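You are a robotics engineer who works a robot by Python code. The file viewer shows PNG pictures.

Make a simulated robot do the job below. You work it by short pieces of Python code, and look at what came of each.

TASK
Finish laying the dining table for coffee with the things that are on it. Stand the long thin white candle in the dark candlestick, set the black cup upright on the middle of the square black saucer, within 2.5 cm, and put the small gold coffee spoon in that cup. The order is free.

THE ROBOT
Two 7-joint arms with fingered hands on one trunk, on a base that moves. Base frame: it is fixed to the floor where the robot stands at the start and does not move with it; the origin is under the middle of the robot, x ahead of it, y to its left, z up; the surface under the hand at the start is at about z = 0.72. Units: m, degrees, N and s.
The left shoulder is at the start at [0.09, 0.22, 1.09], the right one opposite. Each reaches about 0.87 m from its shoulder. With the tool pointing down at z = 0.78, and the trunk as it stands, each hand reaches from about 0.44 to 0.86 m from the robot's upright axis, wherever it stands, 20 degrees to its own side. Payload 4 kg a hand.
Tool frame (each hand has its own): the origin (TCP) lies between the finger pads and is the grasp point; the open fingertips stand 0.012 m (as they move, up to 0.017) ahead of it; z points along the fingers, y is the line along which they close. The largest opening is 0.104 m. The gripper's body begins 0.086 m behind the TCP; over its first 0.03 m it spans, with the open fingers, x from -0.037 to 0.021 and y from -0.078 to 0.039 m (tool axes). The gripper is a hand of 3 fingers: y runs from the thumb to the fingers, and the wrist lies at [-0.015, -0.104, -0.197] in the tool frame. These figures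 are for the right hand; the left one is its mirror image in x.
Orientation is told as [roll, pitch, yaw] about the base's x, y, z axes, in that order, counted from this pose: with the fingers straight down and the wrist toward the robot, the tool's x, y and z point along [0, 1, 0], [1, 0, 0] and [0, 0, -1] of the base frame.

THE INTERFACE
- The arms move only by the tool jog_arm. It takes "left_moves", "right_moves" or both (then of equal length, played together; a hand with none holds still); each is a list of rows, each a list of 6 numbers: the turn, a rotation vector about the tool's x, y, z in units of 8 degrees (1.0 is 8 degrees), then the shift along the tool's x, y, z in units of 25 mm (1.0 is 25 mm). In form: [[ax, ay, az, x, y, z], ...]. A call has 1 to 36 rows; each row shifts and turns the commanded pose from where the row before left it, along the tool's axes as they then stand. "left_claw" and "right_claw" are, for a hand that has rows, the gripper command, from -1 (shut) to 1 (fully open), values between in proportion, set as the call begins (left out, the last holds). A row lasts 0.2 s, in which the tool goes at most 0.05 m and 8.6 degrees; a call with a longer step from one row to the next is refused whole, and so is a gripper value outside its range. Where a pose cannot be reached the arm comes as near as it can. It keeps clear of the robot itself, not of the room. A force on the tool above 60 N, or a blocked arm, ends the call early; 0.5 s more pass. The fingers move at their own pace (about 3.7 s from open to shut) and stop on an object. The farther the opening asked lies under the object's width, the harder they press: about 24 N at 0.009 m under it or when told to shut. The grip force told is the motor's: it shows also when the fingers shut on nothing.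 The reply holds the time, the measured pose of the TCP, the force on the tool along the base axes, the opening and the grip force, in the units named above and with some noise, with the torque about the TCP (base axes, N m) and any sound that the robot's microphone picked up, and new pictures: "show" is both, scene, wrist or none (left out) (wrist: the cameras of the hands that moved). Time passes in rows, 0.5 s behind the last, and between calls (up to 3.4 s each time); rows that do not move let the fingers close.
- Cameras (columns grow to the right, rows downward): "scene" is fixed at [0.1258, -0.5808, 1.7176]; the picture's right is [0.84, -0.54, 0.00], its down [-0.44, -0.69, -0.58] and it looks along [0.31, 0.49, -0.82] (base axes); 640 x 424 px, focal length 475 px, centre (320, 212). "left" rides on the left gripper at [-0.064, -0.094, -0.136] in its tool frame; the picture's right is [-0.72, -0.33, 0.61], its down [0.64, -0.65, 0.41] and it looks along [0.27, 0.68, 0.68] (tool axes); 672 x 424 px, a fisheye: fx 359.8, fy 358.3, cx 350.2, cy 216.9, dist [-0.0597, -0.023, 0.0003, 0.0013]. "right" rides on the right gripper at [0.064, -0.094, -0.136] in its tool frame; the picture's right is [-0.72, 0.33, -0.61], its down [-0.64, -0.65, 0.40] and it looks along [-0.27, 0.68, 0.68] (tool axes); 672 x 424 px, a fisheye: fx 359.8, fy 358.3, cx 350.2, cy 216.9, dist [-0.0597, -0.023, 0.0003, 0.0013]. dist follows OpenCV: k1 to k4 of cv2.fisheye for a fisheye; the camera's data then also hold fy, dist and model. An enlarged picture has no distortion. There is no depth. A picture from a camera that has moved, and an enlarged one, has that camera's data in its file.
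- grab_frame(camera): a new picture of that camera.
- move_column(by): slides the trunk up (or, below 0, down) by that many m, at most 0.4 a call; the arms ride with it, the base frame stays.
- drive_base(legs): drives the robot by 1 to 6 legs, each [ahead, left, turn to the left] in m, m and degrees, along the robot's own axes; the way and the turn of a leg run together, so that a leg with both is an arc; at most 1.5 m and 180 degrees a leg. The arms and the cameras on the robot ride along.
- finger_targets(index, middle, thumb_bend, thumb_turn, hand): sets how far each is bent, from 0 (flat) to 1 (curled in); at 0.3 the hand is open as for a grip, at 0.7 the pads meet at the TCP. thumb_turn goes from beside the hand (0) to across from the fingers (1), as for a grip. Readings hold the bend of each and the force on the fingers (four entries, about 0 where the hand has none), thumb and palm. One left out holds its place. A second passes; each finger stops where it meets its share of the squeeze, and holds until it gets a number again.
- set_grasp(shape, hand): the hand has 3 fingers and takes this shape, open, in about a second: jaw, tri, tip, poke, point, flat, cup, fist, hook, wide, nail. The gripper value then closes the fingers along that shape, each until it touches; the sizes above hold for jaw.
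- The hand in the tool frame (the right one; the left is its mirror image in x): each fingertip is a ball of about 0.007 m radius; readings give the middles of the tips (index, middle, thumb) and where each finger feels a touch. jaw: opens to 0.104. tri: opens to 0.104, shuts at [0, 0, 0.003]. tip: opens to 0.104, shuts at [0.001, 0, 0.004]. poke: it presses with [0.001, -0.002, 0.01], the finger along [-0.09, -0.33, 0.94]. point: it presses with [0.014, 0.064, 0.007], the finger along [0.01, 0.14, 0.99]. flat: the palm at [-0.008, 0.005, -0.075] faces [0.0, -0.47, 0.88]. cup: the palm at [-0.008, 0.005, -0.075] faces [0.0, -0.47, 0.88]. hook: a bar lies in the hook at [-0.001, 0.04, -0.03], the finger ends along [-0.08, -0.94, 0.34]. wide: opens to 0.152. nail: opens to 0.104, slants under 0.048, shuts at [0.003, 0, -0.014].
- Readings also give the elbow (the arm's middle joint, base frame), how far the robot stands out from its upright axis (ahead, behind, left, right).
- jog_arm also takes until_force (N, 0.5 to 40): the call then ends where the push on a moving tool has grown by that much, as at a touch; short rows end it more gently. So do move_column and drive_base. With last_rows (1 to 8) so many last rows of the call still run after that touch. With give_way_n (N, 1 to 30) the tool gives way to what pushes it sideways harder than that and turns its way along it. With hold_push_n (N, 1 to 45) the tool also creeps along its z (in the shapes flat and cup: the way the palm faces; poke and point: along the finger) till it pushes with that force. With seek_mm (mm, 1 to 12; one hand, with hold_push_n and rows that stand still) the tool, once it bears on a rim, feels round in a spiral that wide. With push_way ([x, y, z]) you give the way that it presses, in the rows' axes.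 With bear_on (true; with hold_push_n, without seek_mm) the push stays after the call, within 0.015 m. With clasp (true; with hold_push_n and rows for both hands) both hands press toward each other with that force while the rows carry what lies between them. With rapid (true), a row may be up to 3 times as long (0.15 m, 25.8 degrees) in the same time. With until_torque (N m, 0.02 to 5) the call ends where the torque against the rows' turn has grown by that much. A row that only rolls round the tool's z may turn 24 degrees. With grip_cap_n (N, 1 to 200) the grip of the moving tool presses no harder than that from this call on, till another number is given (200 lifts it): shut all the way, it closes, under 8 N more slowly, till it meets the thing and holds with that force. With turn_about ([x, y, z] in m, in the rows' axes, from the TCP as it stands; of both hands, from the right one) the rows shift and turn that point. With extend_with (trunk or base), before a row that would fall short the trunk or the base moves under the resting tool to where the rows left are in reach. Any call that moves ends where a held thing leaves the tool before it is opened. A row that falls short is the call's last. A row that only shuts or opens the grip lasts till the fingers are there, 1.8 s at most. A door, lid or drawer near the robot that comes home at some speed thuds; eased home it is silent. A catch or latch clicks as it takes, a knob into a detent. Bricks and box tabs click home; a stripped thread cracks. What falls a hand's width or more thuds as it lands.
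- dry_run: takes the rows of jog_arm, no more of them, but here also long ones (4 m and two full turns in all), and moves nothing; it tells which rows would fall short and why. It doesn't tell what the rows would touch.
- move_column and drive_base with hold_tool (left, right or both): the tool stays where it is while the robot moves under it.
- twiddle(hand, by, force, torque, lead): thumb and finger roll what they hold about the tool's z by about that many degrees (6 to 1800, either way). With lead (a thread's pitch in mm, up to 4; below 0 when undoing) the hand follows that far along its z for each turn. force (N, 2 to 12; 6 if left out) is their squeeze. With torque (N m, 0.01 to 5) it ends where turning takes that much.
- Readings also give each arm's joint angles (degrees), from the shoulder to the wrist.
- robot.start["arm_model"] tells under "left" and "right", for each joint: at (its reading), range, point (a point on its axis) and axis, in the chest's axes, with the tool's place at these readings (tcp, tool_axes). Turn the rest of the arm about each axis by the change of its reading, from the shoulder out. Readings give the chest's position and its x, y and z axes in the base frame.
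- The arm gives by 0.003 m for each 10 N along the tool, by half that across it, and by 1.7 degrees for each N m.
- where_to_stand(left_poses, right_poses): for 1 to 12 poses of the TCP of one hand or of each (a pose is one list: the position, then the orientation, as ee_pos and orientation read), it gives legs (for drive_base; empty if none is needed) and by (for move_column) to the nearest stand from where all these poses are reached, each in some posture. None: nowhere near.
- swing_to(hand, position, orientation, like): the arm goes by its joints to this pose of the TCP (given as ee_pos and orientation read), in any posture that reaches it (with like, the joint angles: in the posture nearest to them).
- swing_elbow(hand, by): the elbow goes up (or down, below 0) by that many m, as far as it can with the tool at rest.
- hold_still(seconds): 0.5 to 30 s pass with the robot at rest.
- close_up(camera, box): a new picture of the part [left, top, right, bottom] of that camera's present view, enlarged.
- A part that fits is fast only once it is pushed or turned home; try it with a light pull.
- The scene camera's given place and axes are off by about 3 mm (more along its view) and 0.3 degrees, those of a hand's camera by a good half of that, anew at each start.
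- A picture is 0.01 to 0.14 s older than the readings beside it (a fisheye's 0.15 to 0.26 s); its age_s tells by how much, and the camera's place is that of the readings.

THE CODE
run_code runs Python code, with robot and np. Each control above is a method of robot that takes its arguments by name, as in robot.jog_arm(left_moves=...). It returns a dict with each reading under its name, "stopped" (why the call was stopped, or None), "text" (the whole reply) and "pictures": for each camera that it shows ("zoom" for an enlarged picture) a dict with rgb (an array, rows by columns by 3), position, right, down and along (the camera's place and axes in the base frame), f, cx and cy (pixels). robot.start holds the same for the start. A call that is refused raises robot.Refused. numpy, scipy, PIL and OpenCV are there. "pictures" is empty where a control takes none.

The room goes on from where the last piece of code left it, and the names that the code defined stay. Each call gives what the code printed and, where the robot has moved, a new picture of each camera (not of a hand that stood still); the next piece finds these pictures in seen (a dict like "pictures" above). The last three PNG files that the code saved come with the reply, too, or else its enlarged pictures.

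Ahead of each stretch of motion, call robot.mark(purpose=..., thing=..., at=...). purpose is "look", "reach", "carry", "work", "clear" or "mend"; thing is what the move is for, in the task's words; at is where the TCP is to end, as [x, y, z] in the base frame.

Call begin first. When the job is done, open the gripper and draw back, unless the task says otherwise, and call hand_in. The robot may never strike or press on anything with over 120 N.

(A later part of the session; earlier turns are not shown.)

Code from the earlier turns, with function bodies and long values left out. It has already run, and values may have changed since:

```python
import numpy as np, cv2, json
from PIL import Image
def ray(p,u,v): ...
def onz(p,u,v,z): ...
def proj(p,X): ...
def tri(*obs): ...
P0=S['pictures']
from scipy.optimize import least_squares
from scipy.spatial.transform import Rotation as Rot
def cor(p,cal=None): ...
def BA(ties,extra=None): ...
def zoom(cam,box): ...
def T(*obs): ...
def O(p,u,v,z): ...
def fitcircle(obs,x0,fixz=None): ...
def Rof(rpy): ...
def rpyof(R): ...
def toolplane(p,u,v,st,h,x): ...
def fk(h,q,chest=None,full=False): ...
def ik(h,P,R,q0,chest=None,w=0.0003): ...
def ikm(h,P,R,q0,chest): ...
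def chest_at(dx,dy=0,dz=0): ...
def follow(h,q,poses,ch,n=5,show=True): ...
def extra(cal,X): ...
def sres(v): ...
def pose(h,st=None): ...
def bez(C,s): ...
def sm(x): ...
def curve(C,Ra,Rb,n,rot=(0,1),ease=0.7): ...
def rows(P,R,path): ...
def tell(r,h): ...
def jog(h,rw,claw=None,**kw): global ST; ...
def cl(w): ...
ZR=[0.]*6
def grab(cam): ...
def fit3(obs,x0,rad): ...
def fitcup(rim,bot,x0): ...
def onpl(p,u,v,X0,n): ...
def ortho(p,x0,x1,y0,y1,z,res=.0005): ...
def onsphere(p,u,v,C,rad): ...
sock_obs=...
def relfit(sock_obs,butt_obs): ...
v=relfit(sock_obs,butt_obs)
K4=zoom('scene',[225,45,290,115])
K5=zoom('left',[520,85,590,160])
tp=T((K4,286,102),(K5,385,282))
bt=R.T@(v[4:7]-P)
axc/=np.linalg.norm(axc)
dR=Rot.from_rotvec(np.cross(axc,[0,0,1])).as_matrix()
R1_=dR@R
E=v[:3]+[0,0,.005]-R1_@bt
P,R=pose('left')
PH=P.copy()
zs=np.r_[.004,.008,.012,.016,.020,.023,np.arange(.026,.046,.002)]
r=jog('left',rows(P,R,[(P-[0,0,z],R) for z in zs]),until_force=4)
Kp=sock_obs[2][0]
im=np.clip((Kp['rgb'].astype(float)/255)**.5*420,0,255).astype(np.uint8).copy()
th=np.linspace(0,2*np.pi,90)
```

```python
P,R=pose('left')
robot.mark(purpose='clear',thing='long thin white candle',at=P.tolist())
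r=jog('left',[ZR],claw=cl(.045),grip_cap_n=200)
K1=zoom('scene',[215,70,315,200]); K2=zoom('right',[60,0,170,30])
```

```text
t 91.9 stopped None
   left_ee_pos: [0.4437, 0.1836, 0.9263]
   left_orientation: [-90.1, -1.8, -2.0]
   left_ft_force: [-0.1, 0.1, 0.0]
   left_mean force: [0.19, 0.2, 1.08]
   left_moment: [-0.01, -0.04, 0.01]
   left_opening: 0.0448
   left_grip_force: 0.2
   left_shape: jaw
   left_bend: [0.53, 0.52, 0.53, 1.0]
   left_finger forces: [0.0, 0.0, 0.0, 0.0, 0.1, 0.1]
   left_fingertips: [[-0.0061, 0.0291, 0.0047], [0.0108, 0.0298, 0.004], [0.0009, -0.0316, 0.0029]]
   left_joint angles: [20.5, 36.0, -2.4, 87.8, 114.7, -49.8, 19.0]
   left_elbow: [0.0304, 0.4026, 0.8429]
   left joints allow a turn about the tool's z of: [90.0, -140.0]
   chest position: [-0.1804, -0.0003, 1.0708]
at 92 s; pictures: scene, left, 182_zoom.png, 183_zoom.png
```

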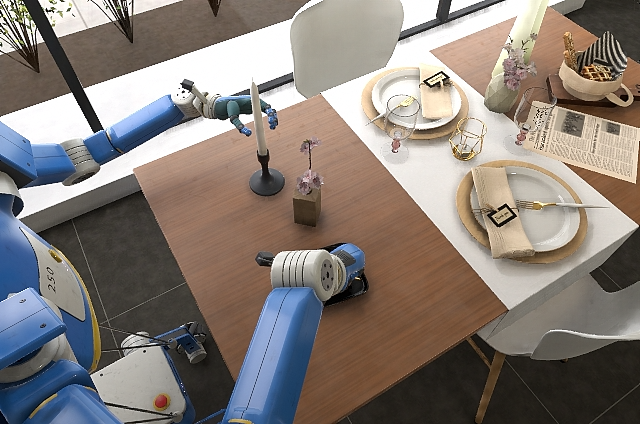

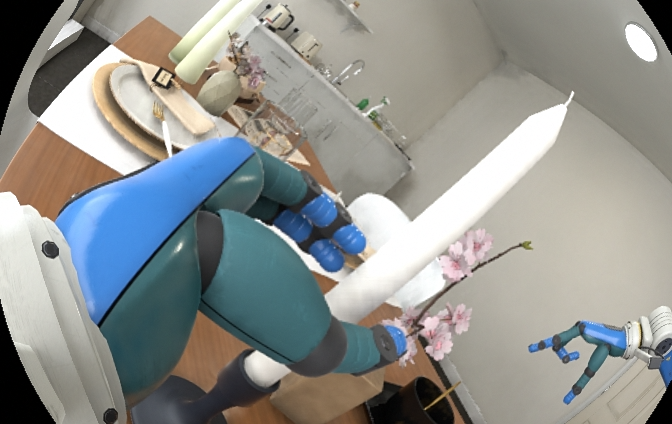

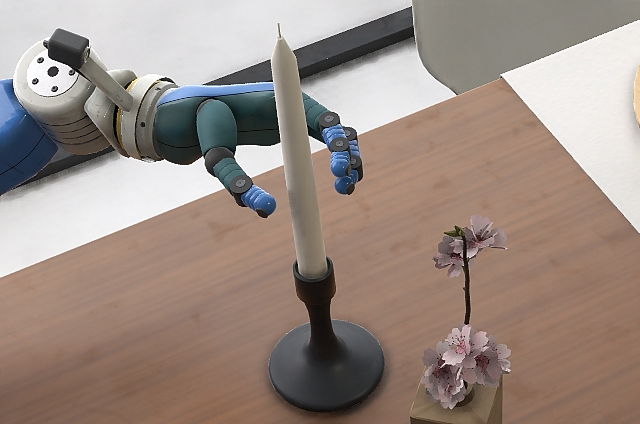

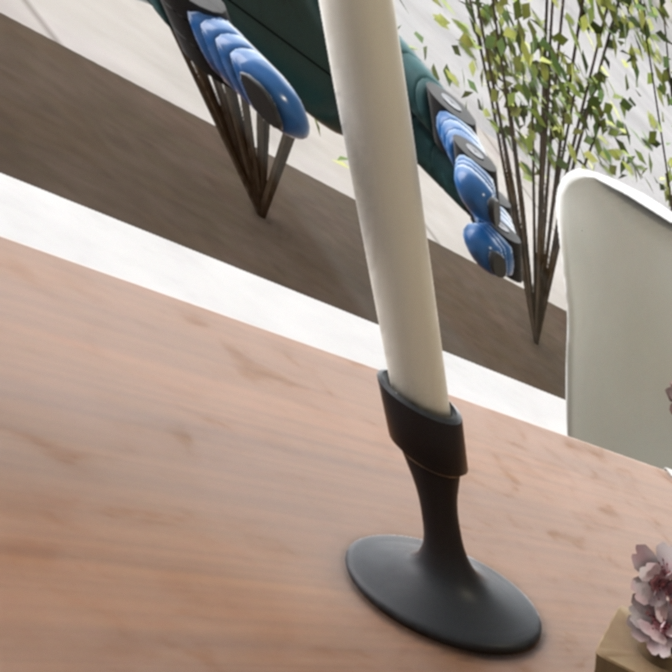

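```python
P,R=pose('left'); E=P+[-.07,.11,.03]
rw=rows(P,R,curve([P,P-R[:,2]*.075,E],R,R,8,ease=.6))
d=robot.dry_run(left_moves=rw)['text']; print(d)
if d.startswith('every'):
    robot.mark(purpose='clear',thing='long thin white candle',at=E.tolist())
    r=jog('left',rw,claw=1)
    K1=zoom('scene',[215,70,335,230]); Rz=zoom('right',[105,135,285,295])
    F=grab('scene'); df=np.abs(F['rgb'].astype(int)-P0['scene']['rgb'].astype(int)).max(2)
    Image.fromarray(K1['rgb']).save('f1.png'); Image.fromarray(Rz['rgb']).save('f2.png'); Image.fromarray(np.clip(df*3,0,255).astype(np.uint8)).save('f3.png')
```

```text
every row is in reach
left fingertips at the last pose, as now bent (base frame): [[0.4, 0.288, 0.962], [0.402, 0.288, 0.945], [0.341, 0.291, 0.954]]
t 96.2 stopped None
   left_ee_pos: [0.3721, 0.2937, 0.9557]
   left_orientation: [-90.1, -1.8, -1.8]
   left_ft_force: [-1.1, -0.3, 0.5]
   left_moment: [0.02, 0.03, 0.02]
   left_opening: 0.1039
   left_grip_force: 0.1
   left_shape: jaw
   left_bend: [0.3, 0.3, 0.33, 0.97]
   left_finger forces: [0.0, 0.0, 0.0, 0.1, 0.0, 0.0]
   left_fingertips: [[-0.0052, 0.0585, 0.003], [0.011, 0.0587, 0.0035], [-0.0001, -0.0596, 0.0022]]
   left_joint angles: [9.3, 44.3, 11.9, 92.5, 123.4, -60.6, 19.8]
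   left_elbow: [-0.0323, 0.4514, 0.8572]
   left joints allow a turn about the tool's z of: [100.0, -130.0]
   chest position: [-0.1809, 0.0002, 1.0708]
at 96 s; pictures: scene, left, f1.png, f2.png, f3.png
```

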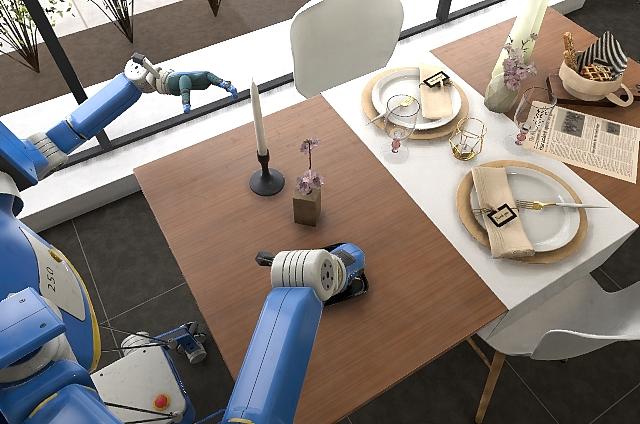

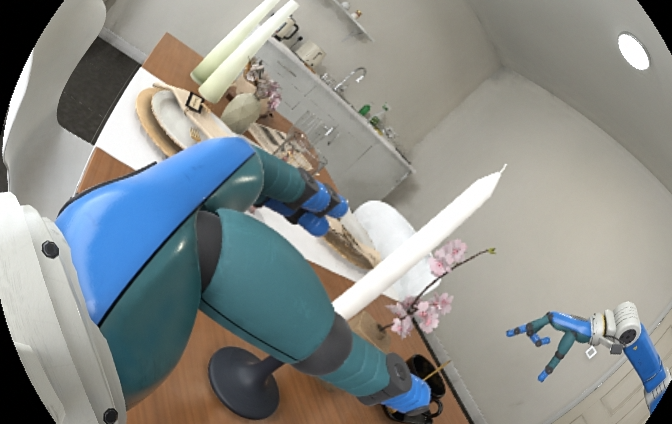

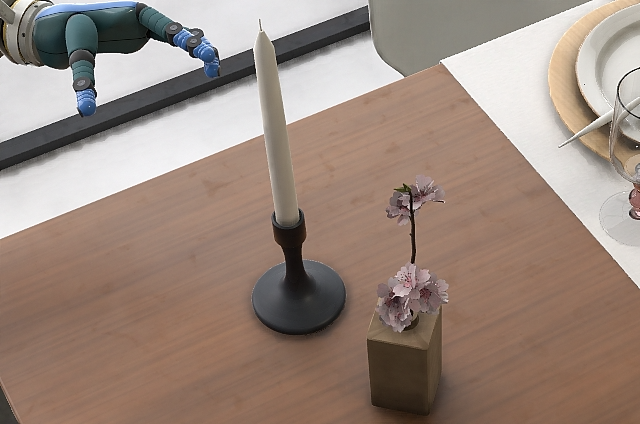

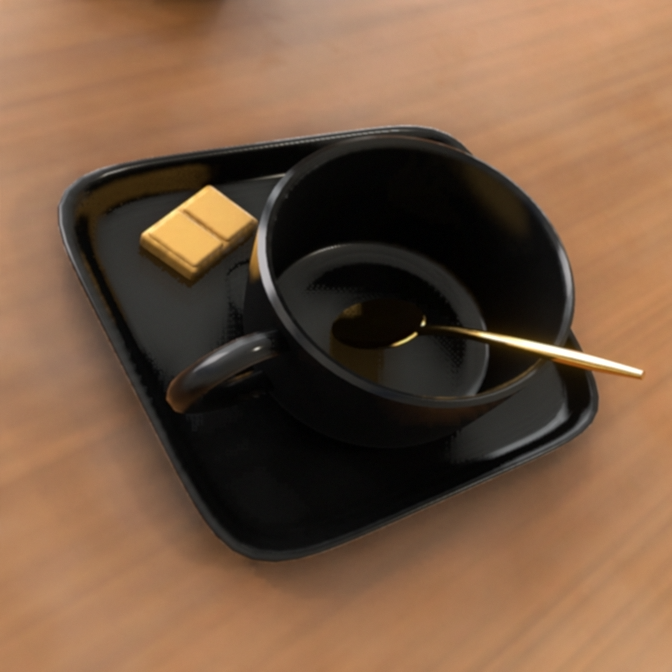

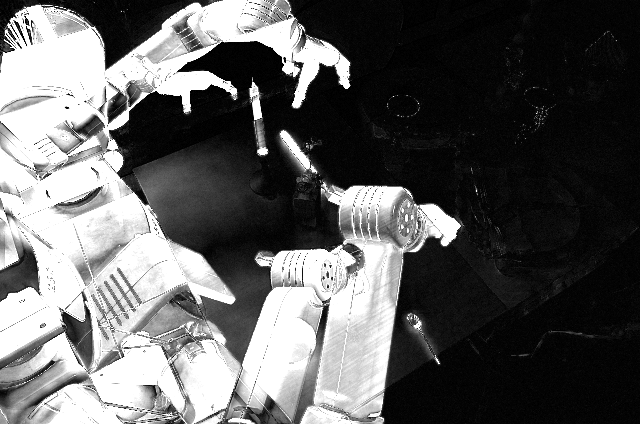

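```python
c,_=fitcircle([(Rz,[(257,245),(275,183),(325,147),(385,135),(460,150),(530,200),(566,255),(575,305),(520,387),(450,406),(380,396),(310,352),(270,300)])],[.43,-.156,.795,.048],fixz=.7935)
sR2=[(130,160),(250,141),(360,127),(560,450),(450,497),(330,547),(190,503),(130,387),(80,287)]
def sres(v):
    cc,ss=np.cos(v[2]),np.sin(v[2]); o=[]
    for u,w in sR2:
        d=O(Rz,u,w,.740)[:2]-v[:2]; o.append(max(abs(cc*d[0]+ss*d[1]),abs(-ss*d[0]+cc*d[1]))-.0724)
    return o
s=least_squares(sres,[.43,-.148,-.22]); print('cup',c,'saucer',s.x,'offset',np.linalg.norm(c[:2]-s.x[:2]))
tp=T((K1,262,32),(seen['left']|{'cam':'left'},501,172))[0]; a=tp-v[:3]; print('candle lean',np.degrees(np.hypot(*a[:2])/a[2]))
```

```text
cup [ 0.43   -0.1577  1.7135  0.0486] saucer [ 0.4283 -0.1484 -0.2164] offset 0.009434866256128804
candle lean 0.49281147912753326
at 96 s; pictures: none, as the robot has not moved
```

Request:
hand_in()

```text
Handed in.
```

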